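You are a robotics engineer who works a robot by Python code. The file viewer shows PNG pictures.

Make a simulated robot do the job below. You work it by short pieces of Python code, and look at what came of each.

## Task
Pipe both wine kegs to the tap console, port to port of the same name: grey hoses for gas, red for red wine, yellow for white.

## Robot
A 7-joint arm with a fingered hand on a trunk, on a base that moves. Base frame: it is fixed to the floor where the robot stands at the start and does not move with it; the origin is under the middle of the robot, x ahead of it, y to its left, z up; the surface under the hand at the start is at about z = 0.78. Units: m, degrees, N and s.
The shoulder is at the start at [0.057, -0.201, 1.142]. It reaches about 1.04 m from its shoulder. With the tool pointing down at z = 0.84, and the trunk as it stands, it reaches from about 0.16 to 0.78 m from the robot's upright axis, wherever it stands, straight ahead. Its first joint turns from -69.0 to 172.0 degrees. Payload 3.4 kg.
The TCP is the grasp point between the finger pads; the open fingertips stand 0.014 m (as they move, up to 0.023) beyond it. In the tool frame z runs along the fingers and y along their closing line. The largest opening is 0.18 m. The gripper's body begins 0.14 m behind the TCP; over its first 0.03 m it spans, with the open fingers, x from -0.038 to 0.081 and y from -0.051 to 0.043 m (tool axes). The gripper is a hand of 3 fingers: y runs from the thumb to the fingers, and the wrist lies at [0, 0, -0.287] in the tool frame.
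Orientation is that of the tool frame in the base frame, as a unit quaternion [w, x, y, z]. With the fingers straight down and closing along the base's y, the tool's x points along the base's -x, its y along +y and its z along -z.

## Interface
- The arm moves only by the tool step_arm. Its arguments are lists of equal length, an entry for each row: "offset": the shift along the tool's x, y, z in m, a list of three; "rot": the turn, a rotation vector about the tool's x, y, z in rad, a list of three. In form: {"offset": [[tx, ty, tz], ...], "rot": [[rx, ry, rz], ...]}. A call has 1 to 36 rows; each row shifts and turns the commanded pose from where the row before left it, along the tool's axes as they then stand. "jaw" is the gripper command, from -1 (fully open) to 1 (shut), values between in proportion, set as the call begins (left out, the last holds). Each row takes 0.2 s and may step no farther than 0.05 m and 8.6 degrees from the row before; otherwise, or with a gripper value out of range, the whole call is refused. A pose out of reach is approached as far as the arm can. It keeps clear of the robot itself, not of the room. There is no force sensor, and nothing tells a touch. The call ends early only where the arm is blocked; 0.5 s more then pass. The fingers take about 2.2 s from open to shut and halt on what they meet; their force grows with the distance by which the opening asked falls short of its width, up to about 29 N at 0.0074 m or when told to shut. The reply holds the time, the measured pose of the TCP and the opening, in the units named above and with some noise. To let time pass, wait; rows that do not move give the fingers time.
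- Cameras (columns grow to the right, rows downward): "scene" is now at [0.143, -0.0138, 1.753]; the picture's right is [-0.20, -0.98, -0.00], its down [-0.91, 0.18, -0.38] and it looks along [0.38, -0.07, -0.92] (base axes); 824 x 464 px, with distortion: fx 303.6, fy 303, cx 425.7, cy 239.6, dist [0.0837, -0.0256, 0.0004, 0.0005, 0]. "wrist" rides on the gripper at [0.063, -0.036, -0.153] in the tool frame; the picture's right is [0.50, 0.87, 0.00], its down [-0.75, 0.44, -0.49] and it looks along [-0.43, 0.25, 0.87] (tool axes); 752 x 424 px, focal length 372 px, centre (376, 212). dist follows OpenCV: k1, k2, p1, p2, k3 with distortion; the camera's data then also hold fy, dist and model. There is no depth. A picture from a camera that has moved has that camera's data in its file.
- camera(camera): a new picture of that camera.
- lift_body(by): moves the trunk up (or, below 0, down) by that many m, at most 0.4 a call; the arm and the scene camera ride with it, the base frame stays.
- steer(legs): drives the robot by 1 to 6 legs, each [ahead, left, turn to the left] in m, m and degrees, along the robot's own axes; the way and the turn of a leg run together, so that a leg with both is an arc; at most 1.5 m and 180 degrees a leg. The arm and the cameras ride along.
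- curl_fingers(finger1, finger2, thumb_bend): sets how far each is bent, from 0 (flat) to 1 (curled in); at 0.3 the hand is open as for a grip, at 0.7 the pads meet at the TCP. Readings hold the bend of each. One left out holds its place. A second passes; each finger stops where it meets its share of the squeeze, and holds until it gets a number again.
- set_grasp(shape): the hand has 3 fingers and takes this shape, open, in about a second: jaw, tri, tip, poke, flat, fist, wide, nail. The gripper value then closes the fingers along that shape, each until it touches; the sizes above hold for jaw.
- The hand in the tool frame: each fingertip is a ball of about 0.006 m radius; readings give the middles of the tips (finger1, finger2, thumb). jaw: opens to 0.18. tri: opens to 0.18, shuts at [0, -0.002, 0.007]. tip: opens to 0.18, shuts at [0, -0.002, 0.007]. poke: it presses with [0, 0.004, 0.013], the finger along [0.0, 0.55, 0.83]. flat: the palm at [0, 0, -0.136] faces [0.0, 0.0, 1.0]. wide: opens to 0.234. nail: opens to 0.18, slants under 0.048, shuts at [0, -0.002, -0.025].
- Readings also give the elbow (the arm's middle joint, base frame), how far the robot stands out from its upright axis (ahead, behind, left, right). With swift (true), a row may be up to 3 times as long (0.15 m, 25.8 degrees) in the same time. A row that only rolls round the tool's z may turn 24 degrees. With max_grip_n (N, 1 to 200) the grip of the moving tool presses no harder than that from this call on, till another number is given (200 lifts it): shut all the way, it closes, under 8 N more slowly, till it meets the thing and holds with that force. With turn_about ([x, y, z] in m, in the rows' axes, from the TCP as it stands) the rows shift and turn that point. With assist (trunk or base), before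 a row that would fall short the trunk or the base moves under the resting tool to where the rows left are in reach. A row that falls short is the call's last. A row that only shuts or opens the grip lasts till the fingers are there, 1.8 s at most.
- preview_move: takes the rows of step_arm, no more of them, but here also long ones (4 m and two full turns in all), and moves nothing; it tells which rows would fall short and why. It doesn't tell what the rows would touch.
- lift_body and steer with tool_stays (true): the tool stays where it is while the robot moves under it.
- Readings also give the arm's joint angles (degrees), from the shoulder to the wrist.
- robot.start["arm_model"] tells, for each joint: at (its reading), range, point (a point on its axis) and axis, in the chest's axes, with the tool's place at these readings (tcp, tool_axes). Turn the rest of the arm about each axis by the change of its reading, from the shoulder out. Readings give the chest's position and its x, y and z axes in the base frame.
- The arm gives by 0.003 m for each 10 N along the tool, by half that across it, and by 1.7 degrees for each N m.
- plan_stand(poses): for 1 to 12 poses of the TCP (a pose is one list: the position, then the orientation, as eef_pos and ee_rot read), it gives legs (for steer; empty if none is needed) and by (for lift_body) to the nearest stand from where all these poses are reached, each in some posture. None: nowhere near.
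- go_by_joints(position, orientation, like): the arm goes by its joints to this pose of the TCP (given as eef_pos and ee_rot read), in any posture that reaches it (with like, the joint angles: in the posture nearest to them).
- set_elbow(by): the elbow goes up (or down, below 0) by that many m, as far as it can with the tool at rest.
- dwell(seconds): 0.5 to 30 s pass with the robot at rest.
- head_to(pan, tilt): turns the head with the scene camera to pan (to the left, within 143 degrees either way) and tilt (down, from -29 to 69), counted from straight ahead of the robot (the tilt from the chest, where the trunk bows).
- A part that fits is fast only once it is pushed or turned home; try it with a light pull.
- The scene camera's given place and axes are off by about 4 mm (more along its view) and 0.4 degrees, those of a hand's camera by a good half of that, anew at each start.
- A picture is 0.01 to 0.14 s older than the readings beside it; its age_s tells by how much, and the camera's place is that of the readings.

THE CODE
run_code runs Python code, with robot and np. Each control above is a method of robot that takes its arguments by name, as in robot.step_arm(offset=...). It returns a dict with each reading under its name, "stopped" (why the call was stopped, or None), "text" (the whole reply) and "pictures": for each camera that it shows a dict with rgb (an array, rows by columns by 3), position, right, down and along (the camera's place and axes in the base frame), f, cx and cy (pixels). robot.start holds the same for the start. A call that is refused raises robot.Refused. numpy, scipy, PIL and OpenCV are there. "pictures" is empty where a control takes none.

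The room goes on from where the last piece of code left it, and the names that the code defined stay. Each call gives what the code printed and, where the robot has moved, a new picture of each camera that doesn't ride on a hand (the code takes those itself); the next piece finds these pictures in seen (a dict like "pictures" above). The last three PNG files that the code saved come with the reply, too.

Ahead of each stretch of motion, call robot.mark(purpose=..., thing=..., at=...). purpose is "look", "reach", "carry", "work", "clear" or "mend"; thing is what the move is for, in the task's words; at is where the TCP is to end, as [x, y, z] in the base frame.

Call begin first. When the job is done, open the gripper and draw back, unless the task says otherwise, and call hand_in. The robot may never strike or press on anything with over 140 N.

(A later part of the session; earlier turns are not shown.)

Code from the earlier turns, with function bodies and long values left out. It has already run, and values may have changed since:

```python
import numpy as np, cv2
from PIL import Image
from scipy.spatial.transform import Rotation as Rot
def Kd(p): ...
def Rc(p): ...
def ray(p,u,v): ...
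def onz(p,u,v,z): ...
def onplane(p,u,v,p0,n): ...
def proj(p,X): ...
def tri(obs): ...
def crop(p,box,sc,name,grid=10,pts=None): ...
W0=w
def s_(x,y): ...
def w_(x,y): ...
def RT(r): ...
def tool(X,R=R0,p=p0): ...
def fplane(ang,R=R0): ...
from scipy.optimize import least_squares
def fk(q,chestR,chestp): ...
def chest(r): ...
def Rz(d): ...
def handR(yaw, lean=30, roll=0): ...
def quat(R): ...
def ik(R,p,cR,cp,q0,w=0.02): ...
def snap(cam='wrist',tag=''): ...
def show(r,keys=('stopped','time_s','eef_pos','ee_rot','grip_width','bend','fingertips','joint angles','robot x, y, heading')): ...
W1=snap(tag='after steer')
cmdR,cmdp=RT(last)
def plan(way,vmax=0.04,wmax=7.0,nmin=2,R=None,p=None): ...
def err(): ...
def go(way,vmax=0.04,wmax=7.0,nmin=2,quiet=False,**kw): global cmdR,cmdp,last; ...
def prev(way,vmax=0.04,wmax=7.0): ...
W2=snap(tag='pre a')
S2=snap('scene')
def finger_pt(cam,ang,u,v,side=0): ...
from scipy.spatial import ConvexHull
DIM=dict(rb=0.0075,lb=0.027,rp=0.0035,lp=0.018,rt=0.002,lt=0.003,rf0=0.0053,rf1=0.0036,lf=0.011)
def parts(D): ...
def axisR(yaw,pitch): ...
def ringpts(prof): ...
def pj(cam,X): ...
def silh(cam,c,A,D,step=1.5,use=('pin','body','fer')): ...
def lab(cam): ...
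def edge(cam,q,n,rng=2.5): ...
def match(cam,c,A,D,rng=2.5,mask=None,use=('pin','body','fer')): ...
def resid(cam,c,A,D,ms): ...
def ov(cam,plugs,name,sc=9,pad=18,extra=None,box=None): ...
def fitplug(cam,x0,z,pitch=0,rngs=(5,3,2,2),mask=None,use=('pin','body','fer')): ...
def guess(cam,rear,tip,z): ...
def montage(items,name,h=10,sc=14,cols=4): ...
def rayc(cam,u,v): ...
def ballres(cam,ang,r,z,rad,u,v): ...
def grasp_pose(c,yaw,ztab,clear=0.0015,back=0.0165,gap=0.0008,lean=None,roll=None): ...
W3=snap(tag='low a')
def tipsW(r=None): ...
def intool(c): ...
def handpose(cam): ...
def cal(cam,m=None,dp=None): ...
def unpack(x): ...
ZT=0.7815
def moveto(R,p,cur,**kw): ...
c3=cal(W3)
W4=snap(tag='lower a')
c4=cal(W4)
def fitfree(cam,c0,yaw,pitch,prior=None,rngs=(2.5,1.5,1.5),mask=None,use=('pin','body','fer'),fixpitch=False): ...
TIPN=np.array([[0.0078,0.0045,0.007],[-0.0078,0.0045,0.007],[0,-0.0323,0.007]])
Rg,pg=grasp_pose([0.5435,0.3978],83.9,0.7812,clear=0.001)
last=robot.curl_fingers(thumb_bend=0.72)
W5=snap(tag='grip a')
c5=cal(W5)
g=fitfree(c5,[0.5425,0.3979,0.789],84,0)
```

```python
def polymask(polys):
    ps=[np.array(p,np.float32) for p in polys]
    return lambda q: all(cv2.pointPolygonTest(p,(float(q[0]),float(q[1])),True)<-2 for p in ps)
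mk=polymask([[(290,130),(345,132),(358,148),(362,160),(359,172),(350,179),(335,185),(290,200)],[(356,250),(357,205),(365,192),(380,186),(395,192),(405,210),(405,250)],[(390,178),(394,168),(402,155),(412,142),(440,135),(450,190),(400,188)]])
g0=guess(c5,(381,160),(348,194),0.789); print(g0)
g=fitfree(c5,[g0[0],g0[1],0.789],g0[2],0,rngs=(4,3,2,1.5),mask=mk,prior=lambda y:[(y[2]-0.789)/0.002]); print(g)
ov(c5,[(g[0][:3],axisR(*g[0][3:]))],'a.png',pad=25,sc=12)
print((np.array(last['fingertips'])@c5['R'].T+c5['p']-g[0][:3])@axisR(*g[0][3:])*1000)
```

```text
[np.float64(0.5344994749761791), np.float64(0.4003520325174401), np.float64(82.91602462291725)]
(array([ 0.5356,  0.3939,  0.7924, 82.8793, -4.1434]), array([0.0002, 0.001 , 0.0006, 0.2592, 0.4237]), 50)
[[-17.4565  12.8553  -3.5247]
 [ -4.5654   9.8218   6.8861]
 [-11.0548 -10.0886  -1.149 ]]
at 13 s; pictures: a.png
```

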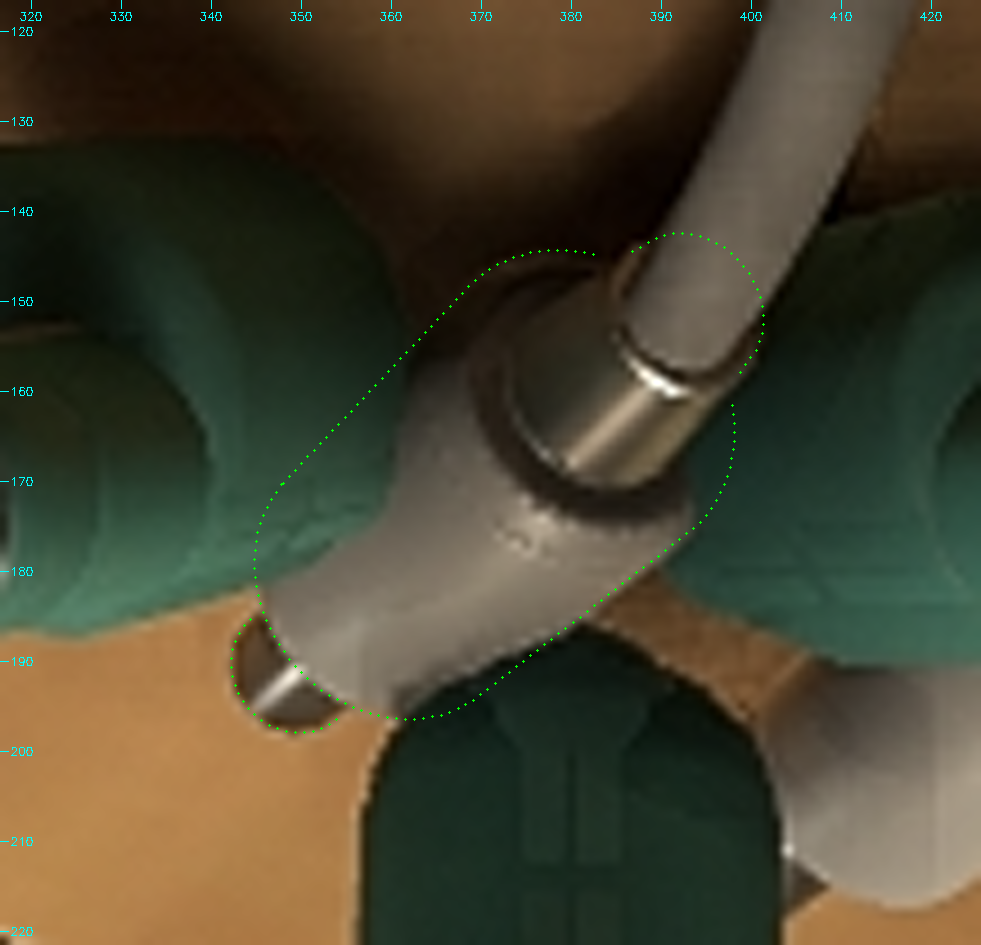

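```python
robot.mark(purpose='carry',thing='grey hose, first plug to the console RED GAS port',at=[0.74,-0.02,0.87])
go([(cmdR,cmdp+[0.004,0,0.05])],vmax=0.015)
show(last)
W6=snap(tag='lift a'); c6=cal(W6)
def to_tool(cam,x): return (x[:3]-cam['p'])@cam['R'], cam['R'].T@axisR(x[3],x[4])
def from_tool(cam,ct,At):
    a=cam['R']@At[:,0]; return np.r_[cam['R']@ct+cam['p'],np.degrees(np.arctan2(a[1],a[0])),np.degrees(np.arcsin(a[2]))]
x6=from_tool(c6,*to_tool(c5,g[0]))
ov(c6,[(x6[:3],axisR(*x6[3:]))],'a.png',pad=25,sc=12)
```

```text
rows 6 t 14.4 pos [0.5355, 0.3785, 0.8493] err mm,deg [-0.62  0.07  1.2 ] [-0.15 -0.03 -0.04] q [97.7, 14.5, -100.7, 113.5, 80.5, -45.2, -69.8] w 0.009
{'stopped': None, 'time_s': 14.4, 'eef_pos': [0.5355, 0.3785, 0.8493], 'ee_rot': [0.189, -0.623, 0.721, 0.237], 'grip_width': 0.009, 'bend': [0.63, 0.68, 0.7], 'fingertips': [[0.0138, 0.0198, 0.0102], [-0.0091, 0.0049, 0.0085], [0.0003, 0.0004, 0.0074]], 'joint angles': [97.7, 14.5, -100.7, 113.5, 80.5, -45.2, -69.8], 'robot x, y, heading': [0.0577, 0.1174, -0.1]}
at 14 s; pictures: scene, a.png
```

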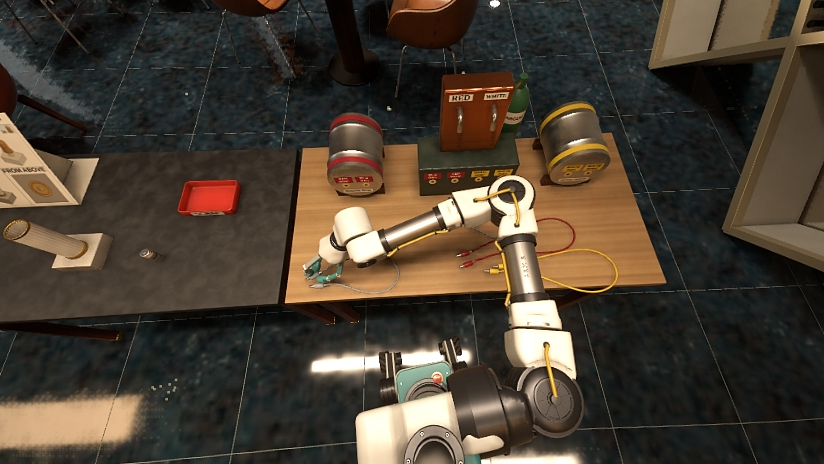

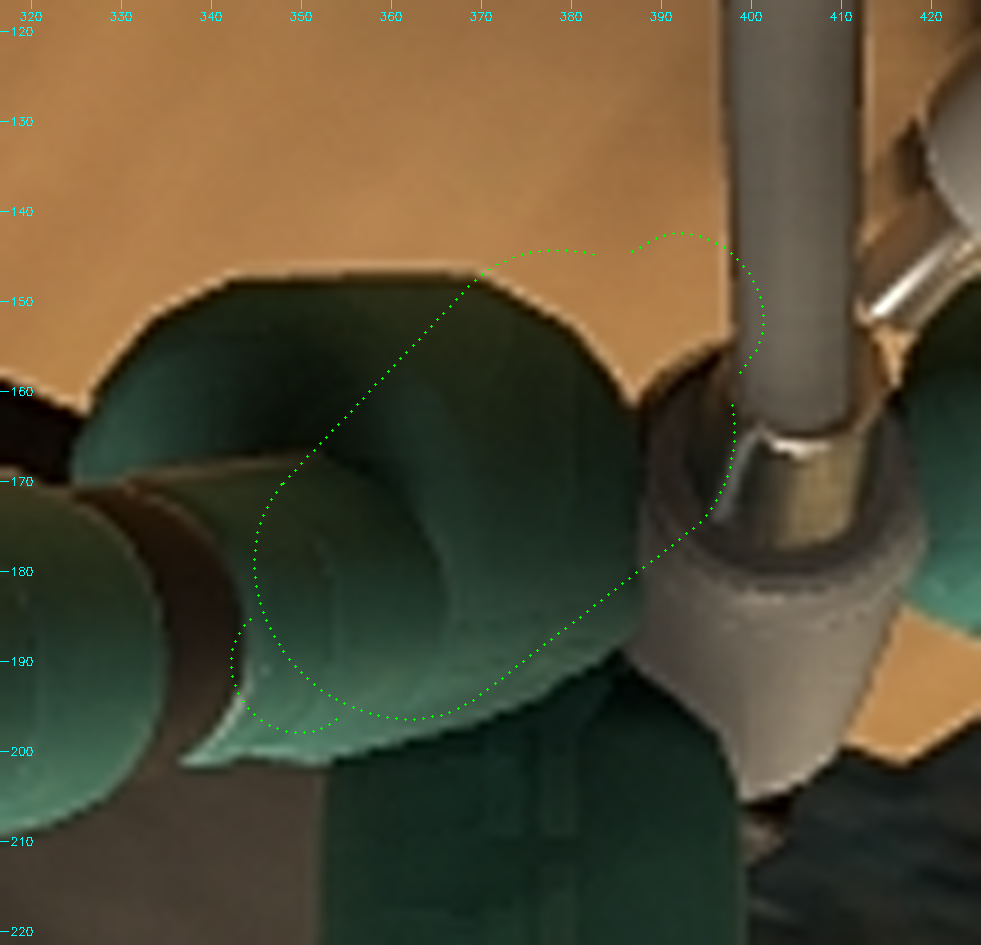

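```python
def ring_matches(cam,c,A,s,r,rng=1.5,mask=None,face=None,n=40):
    out=[]; vd=(cam['position']-c)@A
    for a in np.arange(n)*2*np.pi/n:
        e=np.array([0,np.cos(a),np.sin(a)])
        if e@vd/np.linalg.norm(vd[1:])<(0.1 if face is None else face): continue
        X=np.array([s,0,0])+r*e; t=np.array([0,-np.sin(a),np.cos(a)])*1e-4
        q,q2=pj(cam,np.array([X,X+t])@A.T+c); d=q2-q; nn=np.array([d[1],-d[0]])/np.linalg.norm(d)
        if mask is not None and not mask(q): continue
        ed=edge(cam,q,nn,rng)
        if ed is not None: out.append((a,ed,nn))
    return out
def ring_res(cam,c,A,s,r,ms):
    if not ms: return np.zeros(0)
    a=np.array([m[0] for m in ms]); X=np.c_[np.full(len(a),s),r*np.cos(a),r*np.sin(a)]
    return ((pj(cam,X@A.T+c)-np.array([m[1] for m in ms]))*np.array([m[2] for m in ms])).sum(1)
RINGS=[[-0.027,0.0072],[-0.027,0.0055],[-0.038,0.0036]]
poses_=[(cal(c),fitfree(cal(c),[0.5428,0.3982,ZT+.008],84,0,fixpitch=True)[0]) for c in (W3,W4)]
for k,(s_r) in enumerate(RINGS):
    for it in range(3):
        mm=[ring_matches(c,x[:3],axisR(*x[3:]),*RINGS[k],rng=1.5) for c,x in poses_]
        s=least_squares(lambda y:np.r_[np.concatenate([ring_res(c,x[:3],axisR(*x[3:]),*y,m) for (c,x),m in zip(poses_,mm)]),(y[0]-s_r[0])/0.001],RINGS[k],loss='cauchy',f_scale=0.4,x_scale=1e-3); RINGS[k]=list(s.x)
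    print(RINGS[k],np.median(np.abs(s.fun)),len(s.fun))
def fitfull(cam,x0,prior=None,rngs=(2.5,1.5,1.5),mask=None,use=('pin','body'),rings=(0,1,2),sp=10):
    x=np.array(x0,float); x0=x.copy()
    for rng in rngs:
        A=axisR(x[3],x[4])
        ms=match(cam,x[:3],A,DIM,rng,mask,use); mr={k:ring_matches(cam,x[:3],A,*RINGS[k],rng=min(rng,1.8),mask=mask) for k in rings}
        def f(y):
            A=axisR(y[3],y[4])
            r=np.concatenate([resid(cam,y[:3],A,DIM,ms)]+[ring_res(cam,y[:3],A,*RINGS[k],m) for k,m in mr.items()])/0.5; r=np.sign(r)*np.sqrt(np.log1p(r**2))
            return np.r_[r,(y[4]-x0[4])/sp,prior(y) if prior else []]
        s=least_squares(f,x,x_scale=[.001,.001,.001,1,1]); x=s.x
    return x,np.sqrt(np.diag(np.linalg.inv(s.jac.T@s.jac))),len(s.fun),np.median(np.abs(s.fun))
def ovx(cam,x,name,extra=None,**kw):
    A=axisR(x[3],x[4]); vd=(cam['position']-x[:3])@A
    ex=[pj(cam,np.array([[s,r*np.cos(a),r*np.sin(a)] for a in np.arange(60)*np.pi/30 if np.cos(a)*vd[1]+np.sin(a)*vd[2]>0])@A.T+x[:3]) for s,r in RINGS]
    if extra is not None: ex.append(np.array(extra))
    ov(cam,[(x[:3],A)],name,extra=np.vstack(ex),**kw)
mk6=polymask([[(320,145),(372,147),(387,162),(387,188),(398,202),(399,250),(320,250)],[(417,160),(426,145),(470,140),(470,190),(418,185)],[(411,130),(430,120),(430,148),(412,153)]])
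# start: pinch between thumb and finger1
T6=np.array(last['fingertips'])@c6['R'].T+c6['p']; mid=(T6[0]+T6[2])/2
dep=(mid-c6['position'])@c6['along']
def at_depth(cam,u,v,d): o,r=rayc(cam,u,v); return o+r*d/(r@cam['along'])
a_=at_depth(c6,404,167,dep-0.010); b_=at_depth(c6,399,197,dep+0.013); d_=(b_-a_)/np.linalg.norm(b_-a_)
x=np.r_[a_+d_*0.027,np.degrees(np.arctan2(d_[1],d_[0])),np.degrees(np.arcsin(d_[2]))]; print(x)
g6=fitfull(c6,x,rngs=(4,3,2,1.5,1.5),mask=mk6); print(g6)
ovx(c6,g6[0],'a.png',pad=25,sc=12)
print((T6-g6[0][:3])@axisR(*g6[0][3:])*1000)
g5=fitfull(c5,g[0],mask=mk); print(g5)
crop(W6,(0,0,752,424),2,'b.png',grid=50)
```

```text
[np.float64(-0.029129267097160714), np.float64(0.007808072721506318)] 0.24046847931569365 34
[np.float64(-0.027318551040072924), np.float64(0.006246959489216501)] 0.4173077384972712 32
[np.float64(-0.03798974030163442), np.float64(0.003497400490843104)] 0.24983696164131075 39
[  0.5184   0.3948   0.8424 106.9535   2.1474]
(array([  0.5148,   0.4096,   0.8306, 106.6663,  -0.9143]), array([0.0005, 0.0016, 0.001 , 0.2764, 0.4976]), 61, np.float64(0.7592744137161778))
[[-32.7927  11.1883   3.7902]
 [-23.0217 -10.86    16.7405]
 [-32.1874 -11.2594  11.6759]]
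(array([ 0.5358,  0.3927,  0.7931, 83.0285, -5.1232]), array([0.0001, 0.0008, 0.0005, 0.1814, 0.244 ]), 88, np.float64(0.5268847352986533))
at 14 s; pictures: a.png, b.png
```

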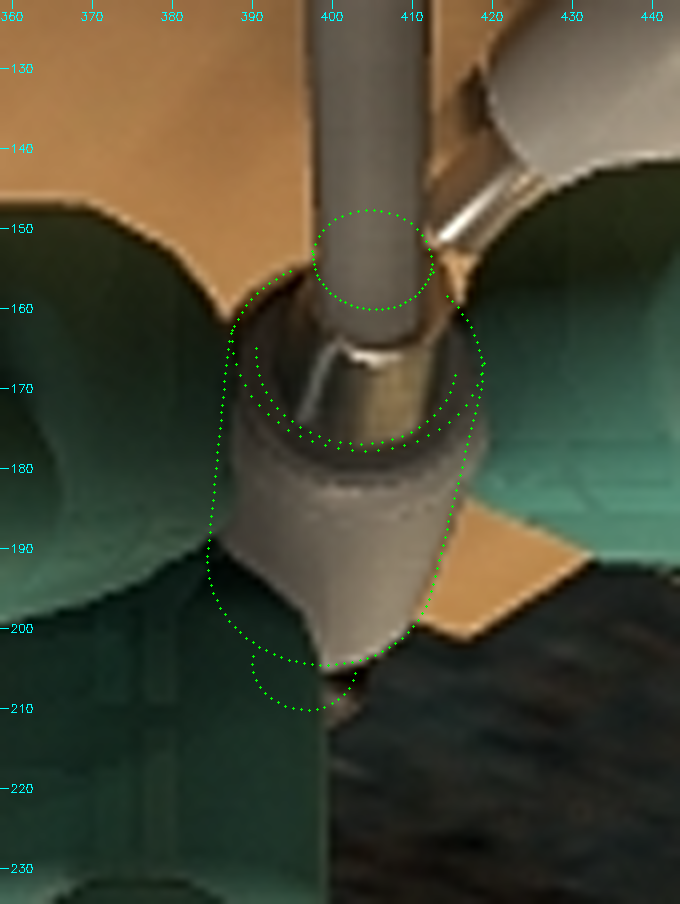

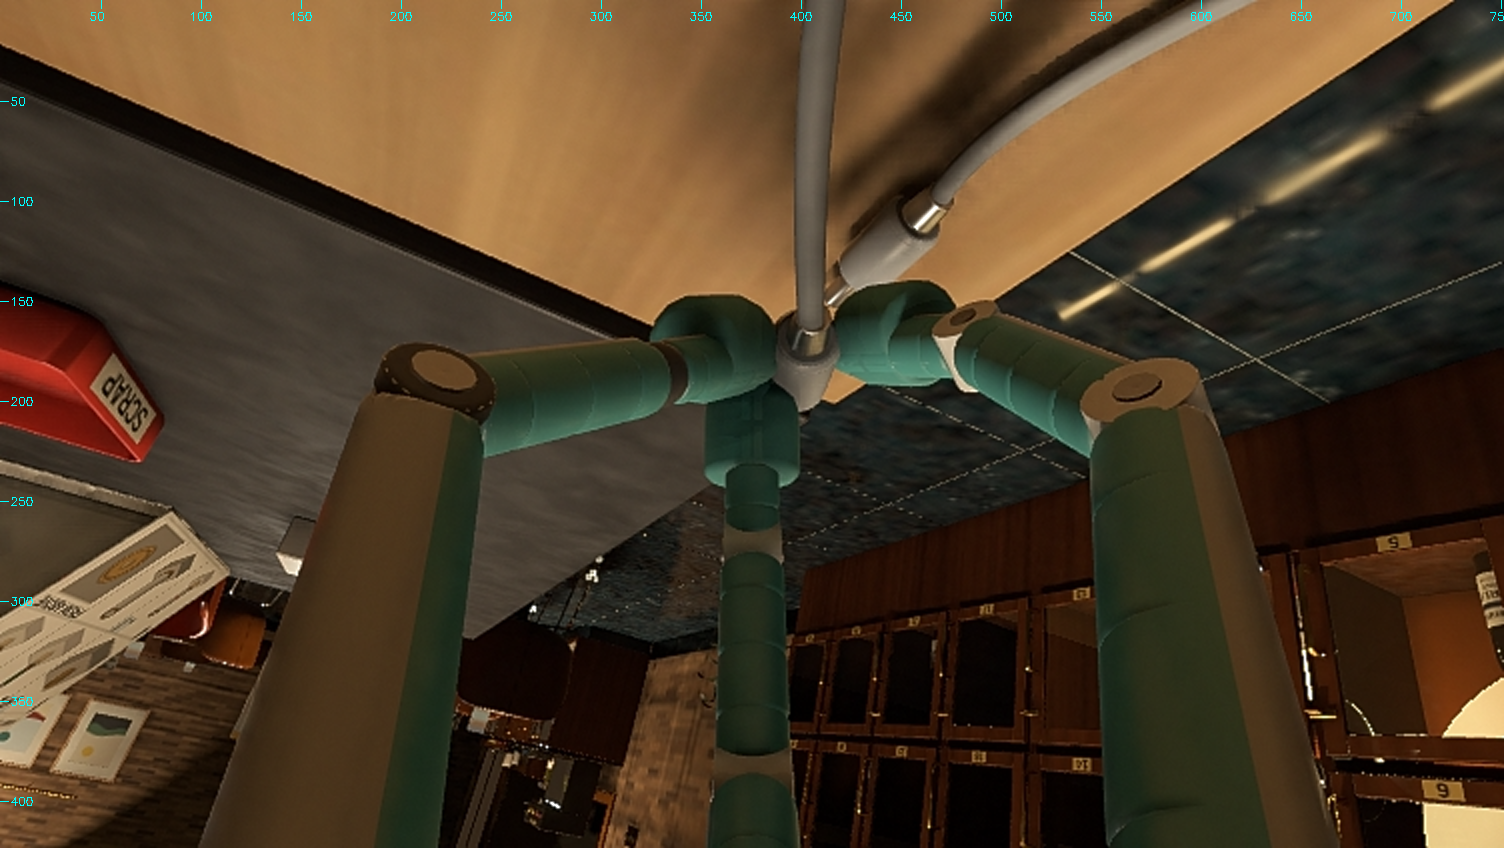

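```python
def ring_from_pts(cam,x,s,pts):
    A=axisR(x[3],x[4]); P=np.array([(onplane2(cam,u,v,x[:3]+A[:,0]*s,A[:,0])-x[:3])@A for u,v in pts]); return np.round(np.hypot(P[:,1],P[:,2])*1000,2)
def onplane2(cam,u,v,p0,n):
    o,r=rayc(cam,u,v); return o+r*((np.array(p0)-o)@n)/(r@n)
c,x=poses_[0]
print(ring_from_pts(c,x,-0.027,[(361,100),(365,109),(376,113.8),(383,112)]),ring_from_pts(c,x,-0.027,[(364.5,100),(368,107),(376,110.3),(382,108)]),ring_from_pts(c,x,-0.038,[(377,91),(380,94),(384,94.5),(388,92)]))
RINGS=[[-0.027,0.007],[-0.027,0.0054],[-0.038,0.0036]]
for k in range(3):
    for it in range(3):
        mm=[ring_matches(c,x[:3],axisR(*x[3:]),*RINGS[k],rng=1.0,face=0.3) for c,x in poses_]
        s=least_squares(lambda y:np.concatenate([ring_res(c,x[:3],axisR(*x[3:]),RINGS[k][0],y[0],m) for (c,x),m in zip(poses_,mm)]),[RINGS[k][1]],loss='cauchy',f_scale=0.4,x_scale=1e-3); RINGS[k][1]=s.x[0]
    print(RINGS[k],np.median(np.abs(s.fun)),len(s.fun))
ovx(*poses_[0],'a.png',sc=12,pad=10); ovx(*poses_[1],'b.png',sc=12,pad=10)
im=W6['rgb'][140:225,370:435]; im=cv2.resize((255*(im/255.)**0.6).astype(np.uint8),None,fx=12,fy=12,interpolation=cv2.INTER_CUBIC); Image.fromarray(im).save('c.png')
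```

```text
[6.59 6.21 5.45 5.95] [4.84 3.95 3.51 4.66] [3.65 3.28 2.36 2.36]
[-0.027, np.float64(0.006254751527458578)] 0.31667760338505047 24
[-0.027, np.float64(0.005961532004164448)] 0.3634344281535299 26
[-0.038, np.float64(0.0035241840899789397)] 0.3598408473392231 29
at 14 s; pictures: a.png, b.png, c.png
```

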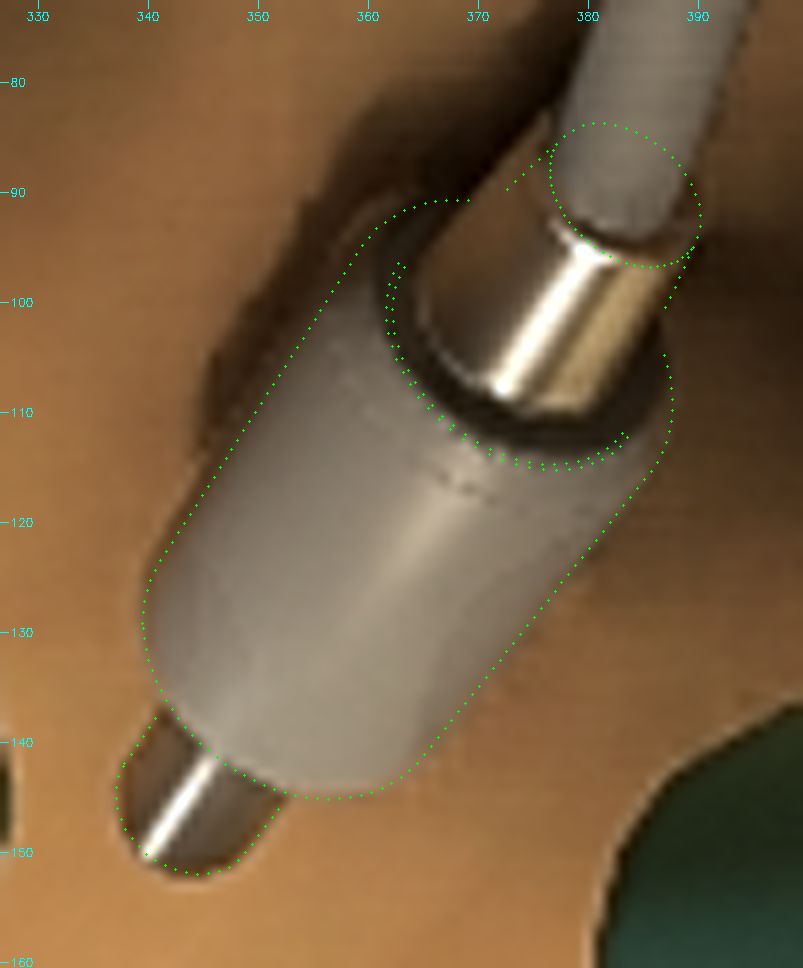

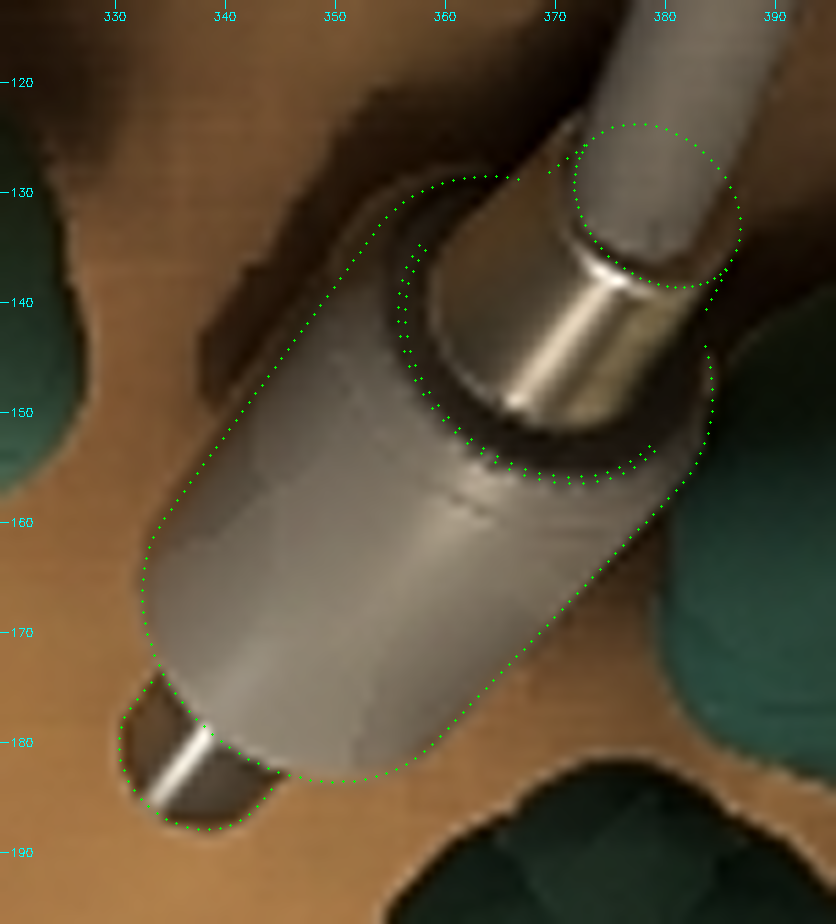

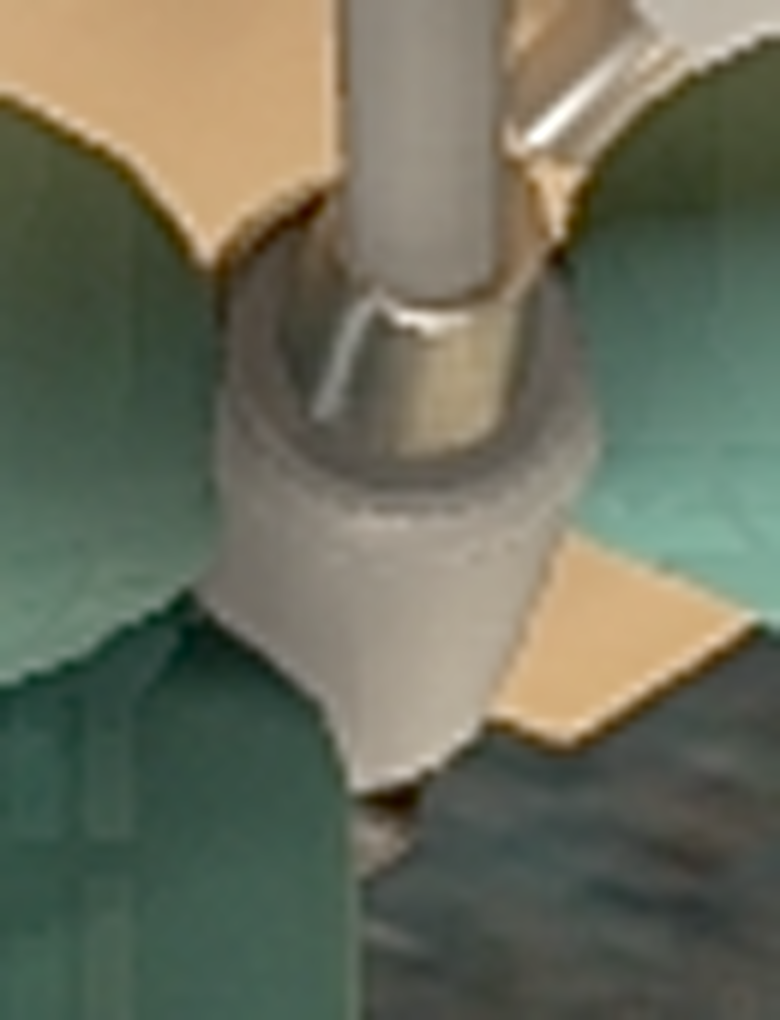

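```python
def ringdist(cam,x,s,r,pts):
    a=np.arange(361)*np.pi/180; A=axisR(x[3],x[4])
    uv=pj(cam,np.c_[np.full(361,s),r*np.cos(a),r*np.sin(a)]@A.T+x[:3]).astype(np.float32)
    return np.array([cv2.pointPolygonTest((uv-uv.mean(0))*100,tuple(((np.array(q)-uv.mean(0))*100).astype(float)),True)/100 for q in pts])
def hulldist(cam,x,part,pts):
    uv=pj(cam,ringpts(parts(DIM)[part])@axisR(x[3],x[4]).T+x[:3]); h=ConvexHull(uv)
    return np.array([(h.equations@np.r_[q,1]).max() for q in pts])
R3=[[(360.7,100),(364,108.3),(369,112),(376,113.8),(383,111.7),(386.5,106)],[(364.5,100),(368,107),(376,110.3),(382,108)],[(376,89),(378,94),(383,96.3),(388,95)]]
R4=[[(355,140),(357,148),(363,153.5),(371,155.6),(379,153),(383,147)],[(358.7,140),(361,146.5),(366,150.3),(371,151.7),(377,149.5)],[(370.5,131),(372,135.5),(376,138.3),(381,138.8),(385,136)]]
for k in range(3):
    s=least_squares(lambda y:np.r_[ringdist(*poses_[0],*y,R3[k]),ringdist(*poses_[1],*y,R4[k])],RINGS[k],x_scale=1e-3,diff_step=1e-3); RINGS[k]=list(s.x); print(s.x,s.fun)
def parts(D):
    c=0.0006
    return {'pin':[(0,D['rp']),(D['lp']-D['lt'],D['rp']),(D['lp'],D['rt'])],
            'body':[(RINGS[0][0],RINGS[0][1]),(-0.026,D['rb']),(-c,D['rb']),(0,D['rb']-c)],
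            'fer':[tuple(RINGS[2]),tuple(RINGS[1])]}
R6=[[(388.8,168),(391.5,176.5),(397,180.3),(403,181.3),(411,179.3),(416.5,173),(417,165)],[(392.7,167),(395.5,174.5),(403.5,177.7),(411,175.3),(414,168)],[(397.3,161),(401,165.7),(405.5,167),(411,164.5)]]
B6=[(400,205.7),(405,204.3),(410,200),(416.5,184),(413,192.5)]; P6=[(400.5,211.8),(404,208.5)]
def manfit(cam,x0,Rp,Bp,Pp,prior=None):
    def f(y):
        r=[ringdist(cam,y,*RINGS[k],Rp[k]) for k in range(3) if len(Rp[k])]+[hulldist(cam,y,'body',Bp),hulldist(cam,y,'pin',Pp)]
        return np.r_[np.concatenate(r)/0.4,prior(y) if prior else []]
    s=least_squares(lambda d:f(x0+d*[.001,.001,.001,1,1]),np.ones(5)*1e-3,diff_step=None,jac=lambda d:np.array([(f(x0+(d+e*0.02)*[.001,.001,.001,1,1])-f(x0+(d-e*0.02)*[.001,.001,.001,1,1]))/0.04 for e in np.eye(5)]).T)
    return x0+s.x*[.001,.001,.001,1,1],np.sqrt(np.diag(np.linalg.inv(s.jac.T@s.jac))),s.fun
x6,sd,fu=manfit(c6,np.array([0.5184,0.3948,0.8424,107,-3]),R6,B6,P6); print(x6,sd,fu.round(1))
print((T6-x6[:3])@axisR(*x6[3:])*1000)
ovx(c6,x6,'a.png',pad=25,sc=12)
```

```text
[-0.0276  0.0065] [-0.9089 -0.6703  0.1503  1.1505  1.3023 -0.5397 -0.6514 -0.9366 -0.2457  0.7457  0.9056 -0.5345]
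[-0.0278  0.0046] [-0.9275 -0.0111  1.0809  0.2897 -1.1535 -0.5548  0.3185  0.605   0.4696]
[-0.0369  0.0032] [-0.1204  0.2308  1.161   0.3956 -0.7965 -0.8453 -0.1444  0.4232 -0.127 ]
[  0.5164   0.403    0.835  106.7036  -5.1655] [0.5178 1.5206 0.8908 0.3158 0.3981] [-1.4 -0.9  0.2  1.3  1.  -0.4 -3.2 -2.1  0.2  0.7 -1.2 -3.3 -1.  -1.5 -2.5 -2.5 -2.2 -3.  -4.1 -0.6 -3.7  5.2  3.7]
[[-25.7916  10.8343  -2.4411]
 [-17.0217 -11.2205  11.1966]
 [-25.7871 -11.6139   5.4665]]
at 14 s; pictures: a.png
```

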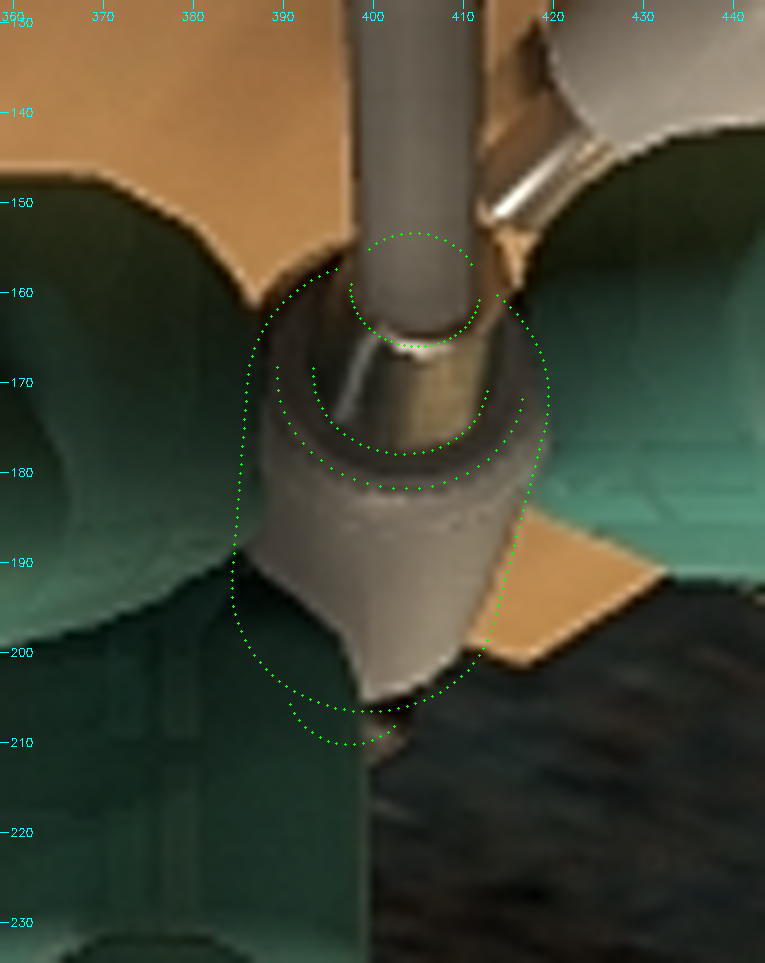

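```python
def ringdist(cam,x,s,r,pts):
    A=axisR(x[3],x[4]); out=[]
    for u,v in pts:
        P=(onplane2(cam,u,v,x[:3]+A[:,0]*s,A[:,0])-x[:3])@A
        out.append((np.hypot(P[1],P[2])-r)*2200)
    return np.array(out)
for k in range(3):
    s=least_squares(lambda y:np.r_[ringdist(*poses_[0],*(y/1000),R3[k]),ringdist(*poses_[1],*(y/1000),R4[k])],np.array(RINGS[k])*1000); RINGS[k]=list(s.x/1000); print(s.x,s.fun.round(1))
def manfit(cam,x0,Rp,Bp,Pp,prior=None):
    def f(y):
        r=[ringdist(cam,y,*RINGS[k],Rp[k]) for k in range(3) if len(Rp[k])]+[hulldist(cam,y,'body',Bp),hulldist(cam,y,'pin',Pp)]
        return np.r_[np.concatenate(r)/0.4,prior(y) if prior else []]
    sc=np.array([.001,.001,.001,1,1])
    s=least_squares(lambda d:f(x0+(d-10)*sc),np.full(5,10.),diff_step=1e-3)
    return x0+(s.x-10)*sc,np.sqrt(np.diag(np.linalg.inv(s.jac.T@s.jac))),s.fun
x6,sd,fu=manfit(c6,np.array([0.5184,0.3948,0.8424,107,-3]),R6,B6,[]); print(x6,sd,fu.round(1))
print((T6-x6[:3])@axisR(*x6[3:])*1000)
ovx(c6,x6,'a.png',pad=25,sc=12)
ovx(*poses_[1],'b.png',sc=12,pad=10)
```

```text
[-27.5906   6.5341] [ 1.   0.9 -0.2 -1.5 -1.4  0.6  0.6  1.1  0.3 -0.8 -0.9  0.5]
[-27.7725   4.6082] [ 1.1  0.1 -1.3 -0.3  1.2  0.7 -0.3 -0.6 -0.4]
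[-36.9205   3.2205] [ 0.2 -0.2 -1.4 -0.4  0.9  1.1  0.2 -0.4  0.1]
[  0.5191   0.3965   0.8379 105.0614  -7.8689] [0.5763 1.6084 0.9354 0.3825 0.458 ] [-0.6  0.  -0.9 -2.1 -1.8 -0.9  0.9  0.6 -0.3 -0.7  1.   2.1  1.4  1.5  1.8  0.9  1.2  1.  -0.1 -0.1 -1.4]
[[-18.6025  11.0661  -5.6079]
 [ -9.8636 -10.6941   8.5143]
 [-18.334  -11.3523   2.3791]]
at 14 s; pictures: a.png, b.png
```

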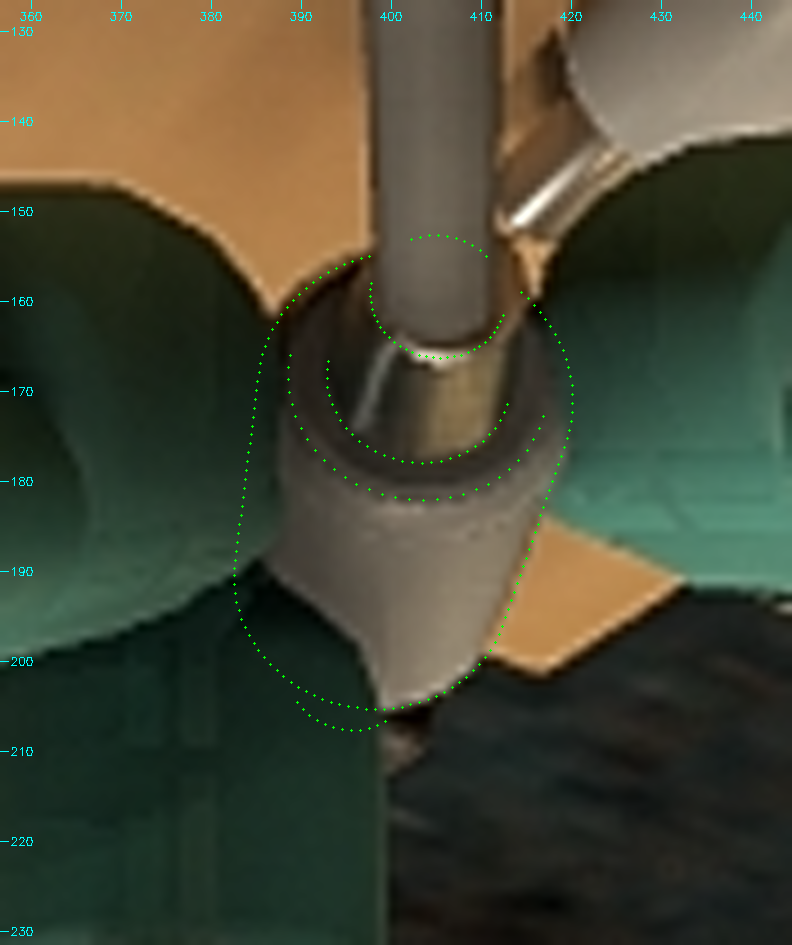

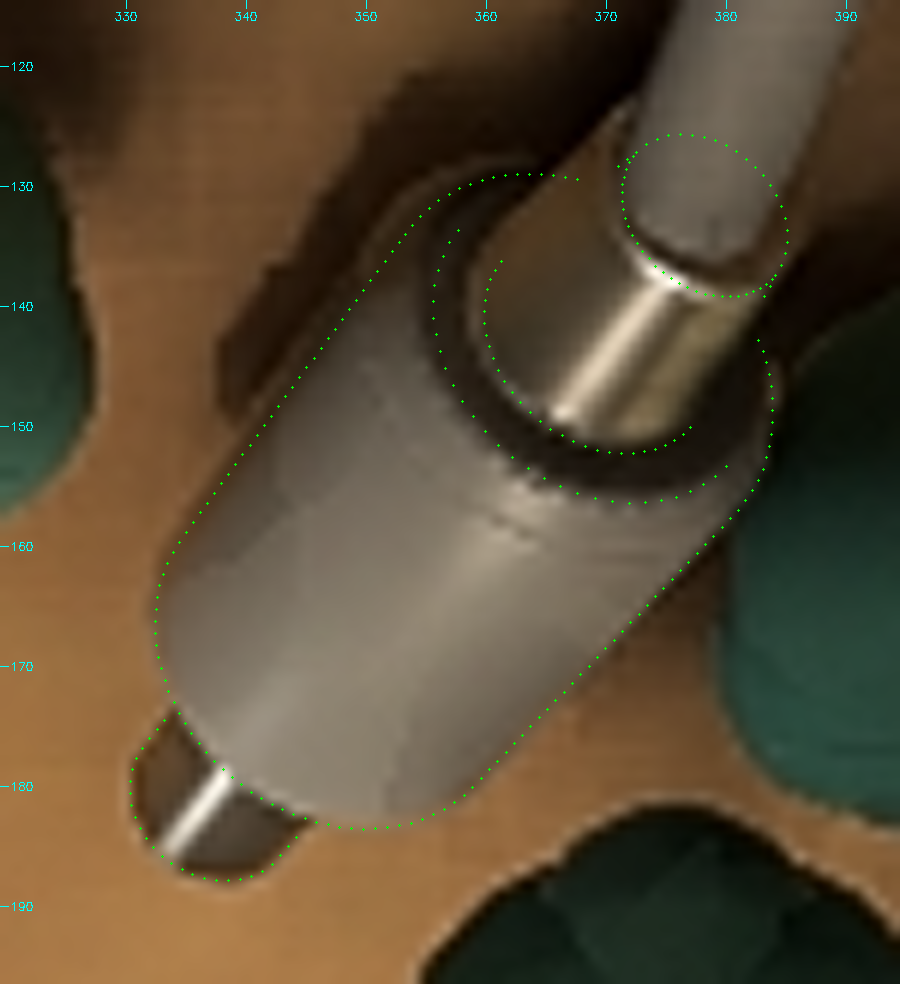

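```python
YAWT=-8.3; NF=Rz(YAWT)@np.array([1.,0,0])
c0=cal(W0); c1=cal(W1)
pc=np.array([0.766,0.009,0.78])
for n,uv in [('c rgas',w_(426,302)),('c rwine',w_(339,244)),('c wgas',w_(125,110))]: print(n,onplane2(c0,*uv,pc,NF))
print(onplane2(c1,*w_(186,87),pc,NF))
S3=seen['scene']
for n,uv in [('c rgas',(432,181)),('c rwine',(454,179.6)),('c wwine',(478,178.5))]: print(n,onplane(S2,*uv,pc,NF))
x6[3]=105.8; x6[4]=-6.8
ct,At=to_tool(c6,x6); print(ct,At)
def hand_for(c,yaw,pitch=0,roll=0):
    R=axisR(yaw,pitch)@Rot.from_euler('x',roll,degrees=True).as_matrix()@At.T
    return R,np.array(c)-R@ct
PORT=onplane2(c0,*w_(426,302),pc,NF)
for roll in (0,10,15): print(roll,hand_for(PORT,YAWT,0,roll)[0][:,2])
way=[hand_for([0.60,0.30,0.885],75,-3,0),hand_for([0.655,0.15,0.89],35,0,0),hand_for(PORT-NF*0.10+[0,0,0.0],YAWT)]
print(prev(way,vmax=0.035,wmax=7))
```

```text
c rgas [ 0.7597 -0.0339  0.8705]
c rwine [ 0.7488 -0.1086  0.8674]
c wgas [ 0.726  -0.2651  0.8712]
[ 0.7483 -0.1124  0.8669]
c rgas [ 0.7605 -0.0288  0.8839]
c rwine [ 0.7498 -0.102   0.8858]
c wwine [ 0.7381 -0.1819  0.885 ]
[-0.0061  0.0169  0.02  ] [[-0.6644  0.3674 -0.6508]
 [ 0.3612  0.9202  0.1507]
 [ 0.6542 -0.135  -0.7442]]
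0 [ 0.6279 -0.228  -0.7442]
10 [ 0.6468 -0.0981 -0.7563]
15 [ 0.6564 -0.0329 -0.7537]
('every row is in reach\nfingertips at the last pose, as now bent (base frame): [[0.643, -0.005, 0.866], [0.649, -0.028, 0.879], [0.64, -0.028, 0.874]]', 19)
at 15 s; pictures: scene
```

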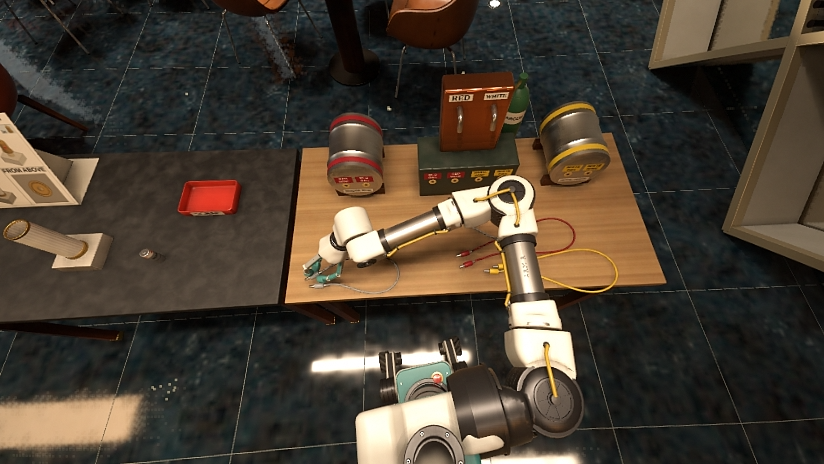

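```python
LF=Rz(YAWT)@np.array([0,1.,0])
robot.mark(purpose='carry',thing='grey hose, first plug to the console RED GAS port',at=hand_for(PORT,YAWT,0,10)[1].tolist())
way=[hand_for([0.60,0.30,0.88],72,-3,3),hand_for([0.65,0.16,0.885],32,0,7),hand_for(PORT-NF*0.085+LF*0.04,YAWT,0,10)]
go(way,vmax=0.035,wmax=7)
show(last)
W7=snap(tag='pre con rgas'); c7=cal(W7)
crop(W7,(0,0,752,424),2,'a.png',grid=50,pts=pj(c7,PORT))
ovx(c7,from_tool(c7,ct,At),'b.png',pad=25,sc=12)
```

```text
rows 19 t 18.9 pos [0.6559, 0.0101, 0.8758] err mm,deg [-0.81  0.59 -1.04] [0.12 0.1  0.09] q [86.4, 42.9, -95.8, 136.8, 35.1, -96.2, 40.0] w 0.0089
{'stopped': None, 'time_s': 18.9, 'eef_pos': [0.6559, 0.0101, 0.8758], 'ee_rot': [0.343, 0.295, 0.89, 0.06], 'grip_width': 0.0089, 'bend': [0.63, 0.68, 0.7], 'fingertips': [[0.0134, 0.021, 0.01], [-0.0089, 0.0063, 0.0087], [0.0003, 0.0004, 0.0074]], 'joint angles': [86.4, 42.9, -95.8, 136.8, 35.1, -96.2, 40.0], 'robot x, y, heading': [0.0576, 0.1174, -0.1]}
at 19 s; pictures: scene, a.png, b.png
```

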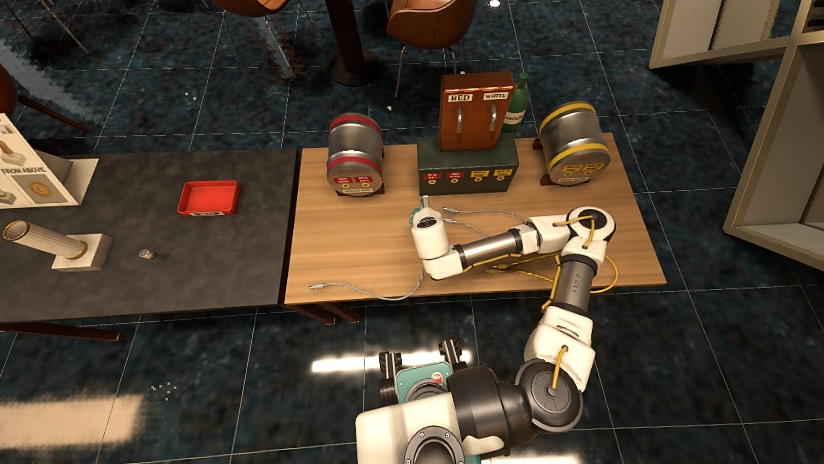

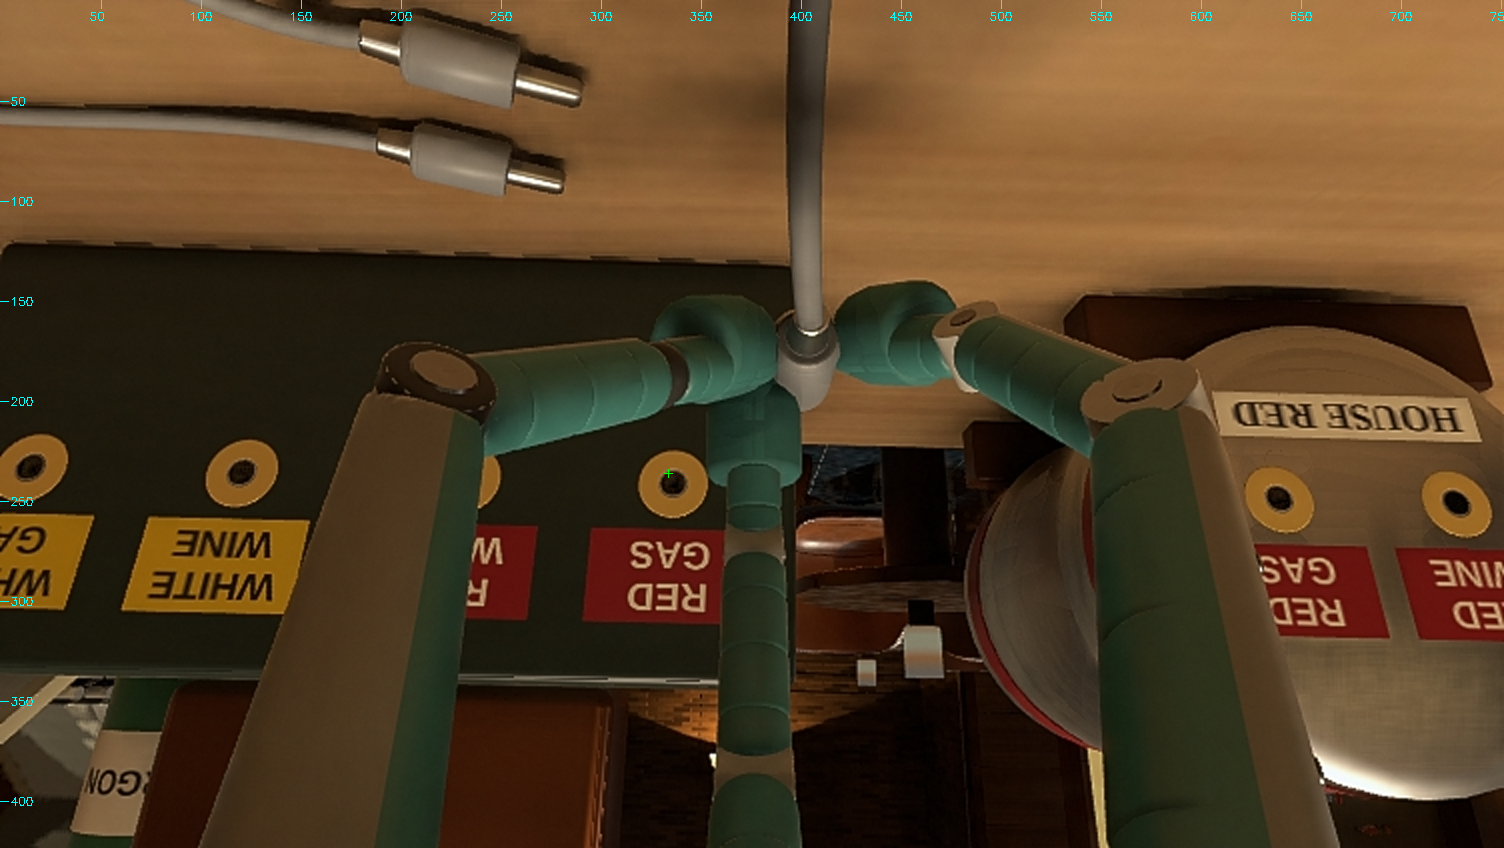

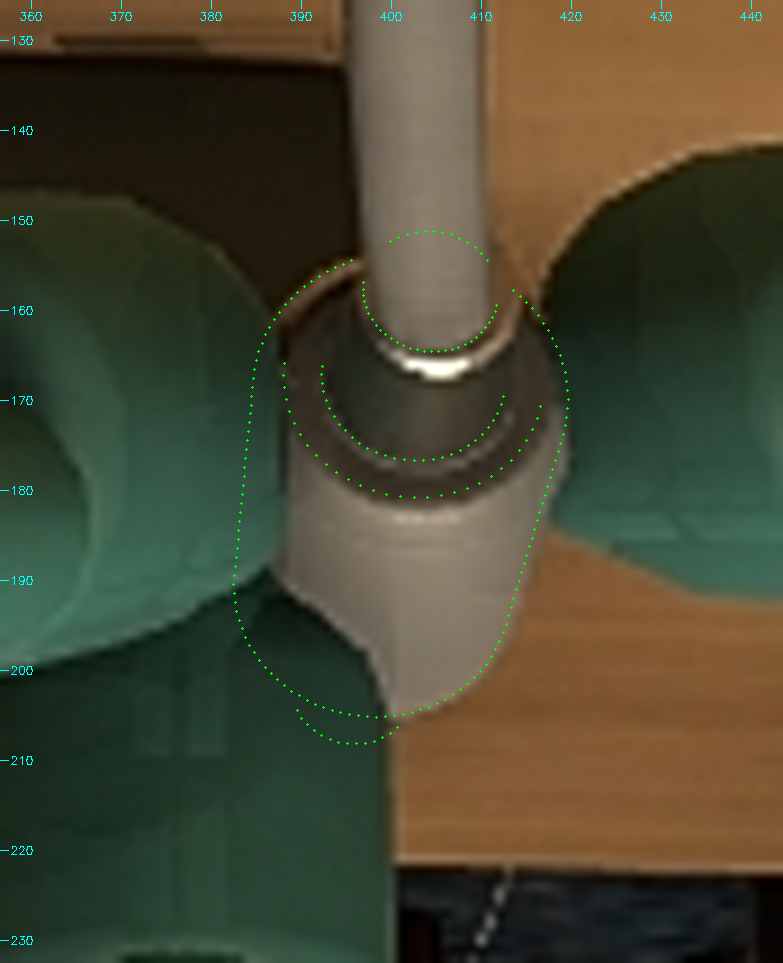

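```python
crop(W7,(170,0,300,105),10,'a.png')
montage([(W7,336,241.5),(W7,120.5,236),(W7,15,233),(W7,639,249),(W7,728,251.5),(W0,212.5,150.5),(W0,169,121.5),(W0,62,54.5),(W1,92.5,43),(W0,327,223),(W0,356.5,242.5),(W1,277,166)],'b.png',h=20,sc=8,cols=4)
```

```text
at 19 s; pictures: a.png, b.png
```

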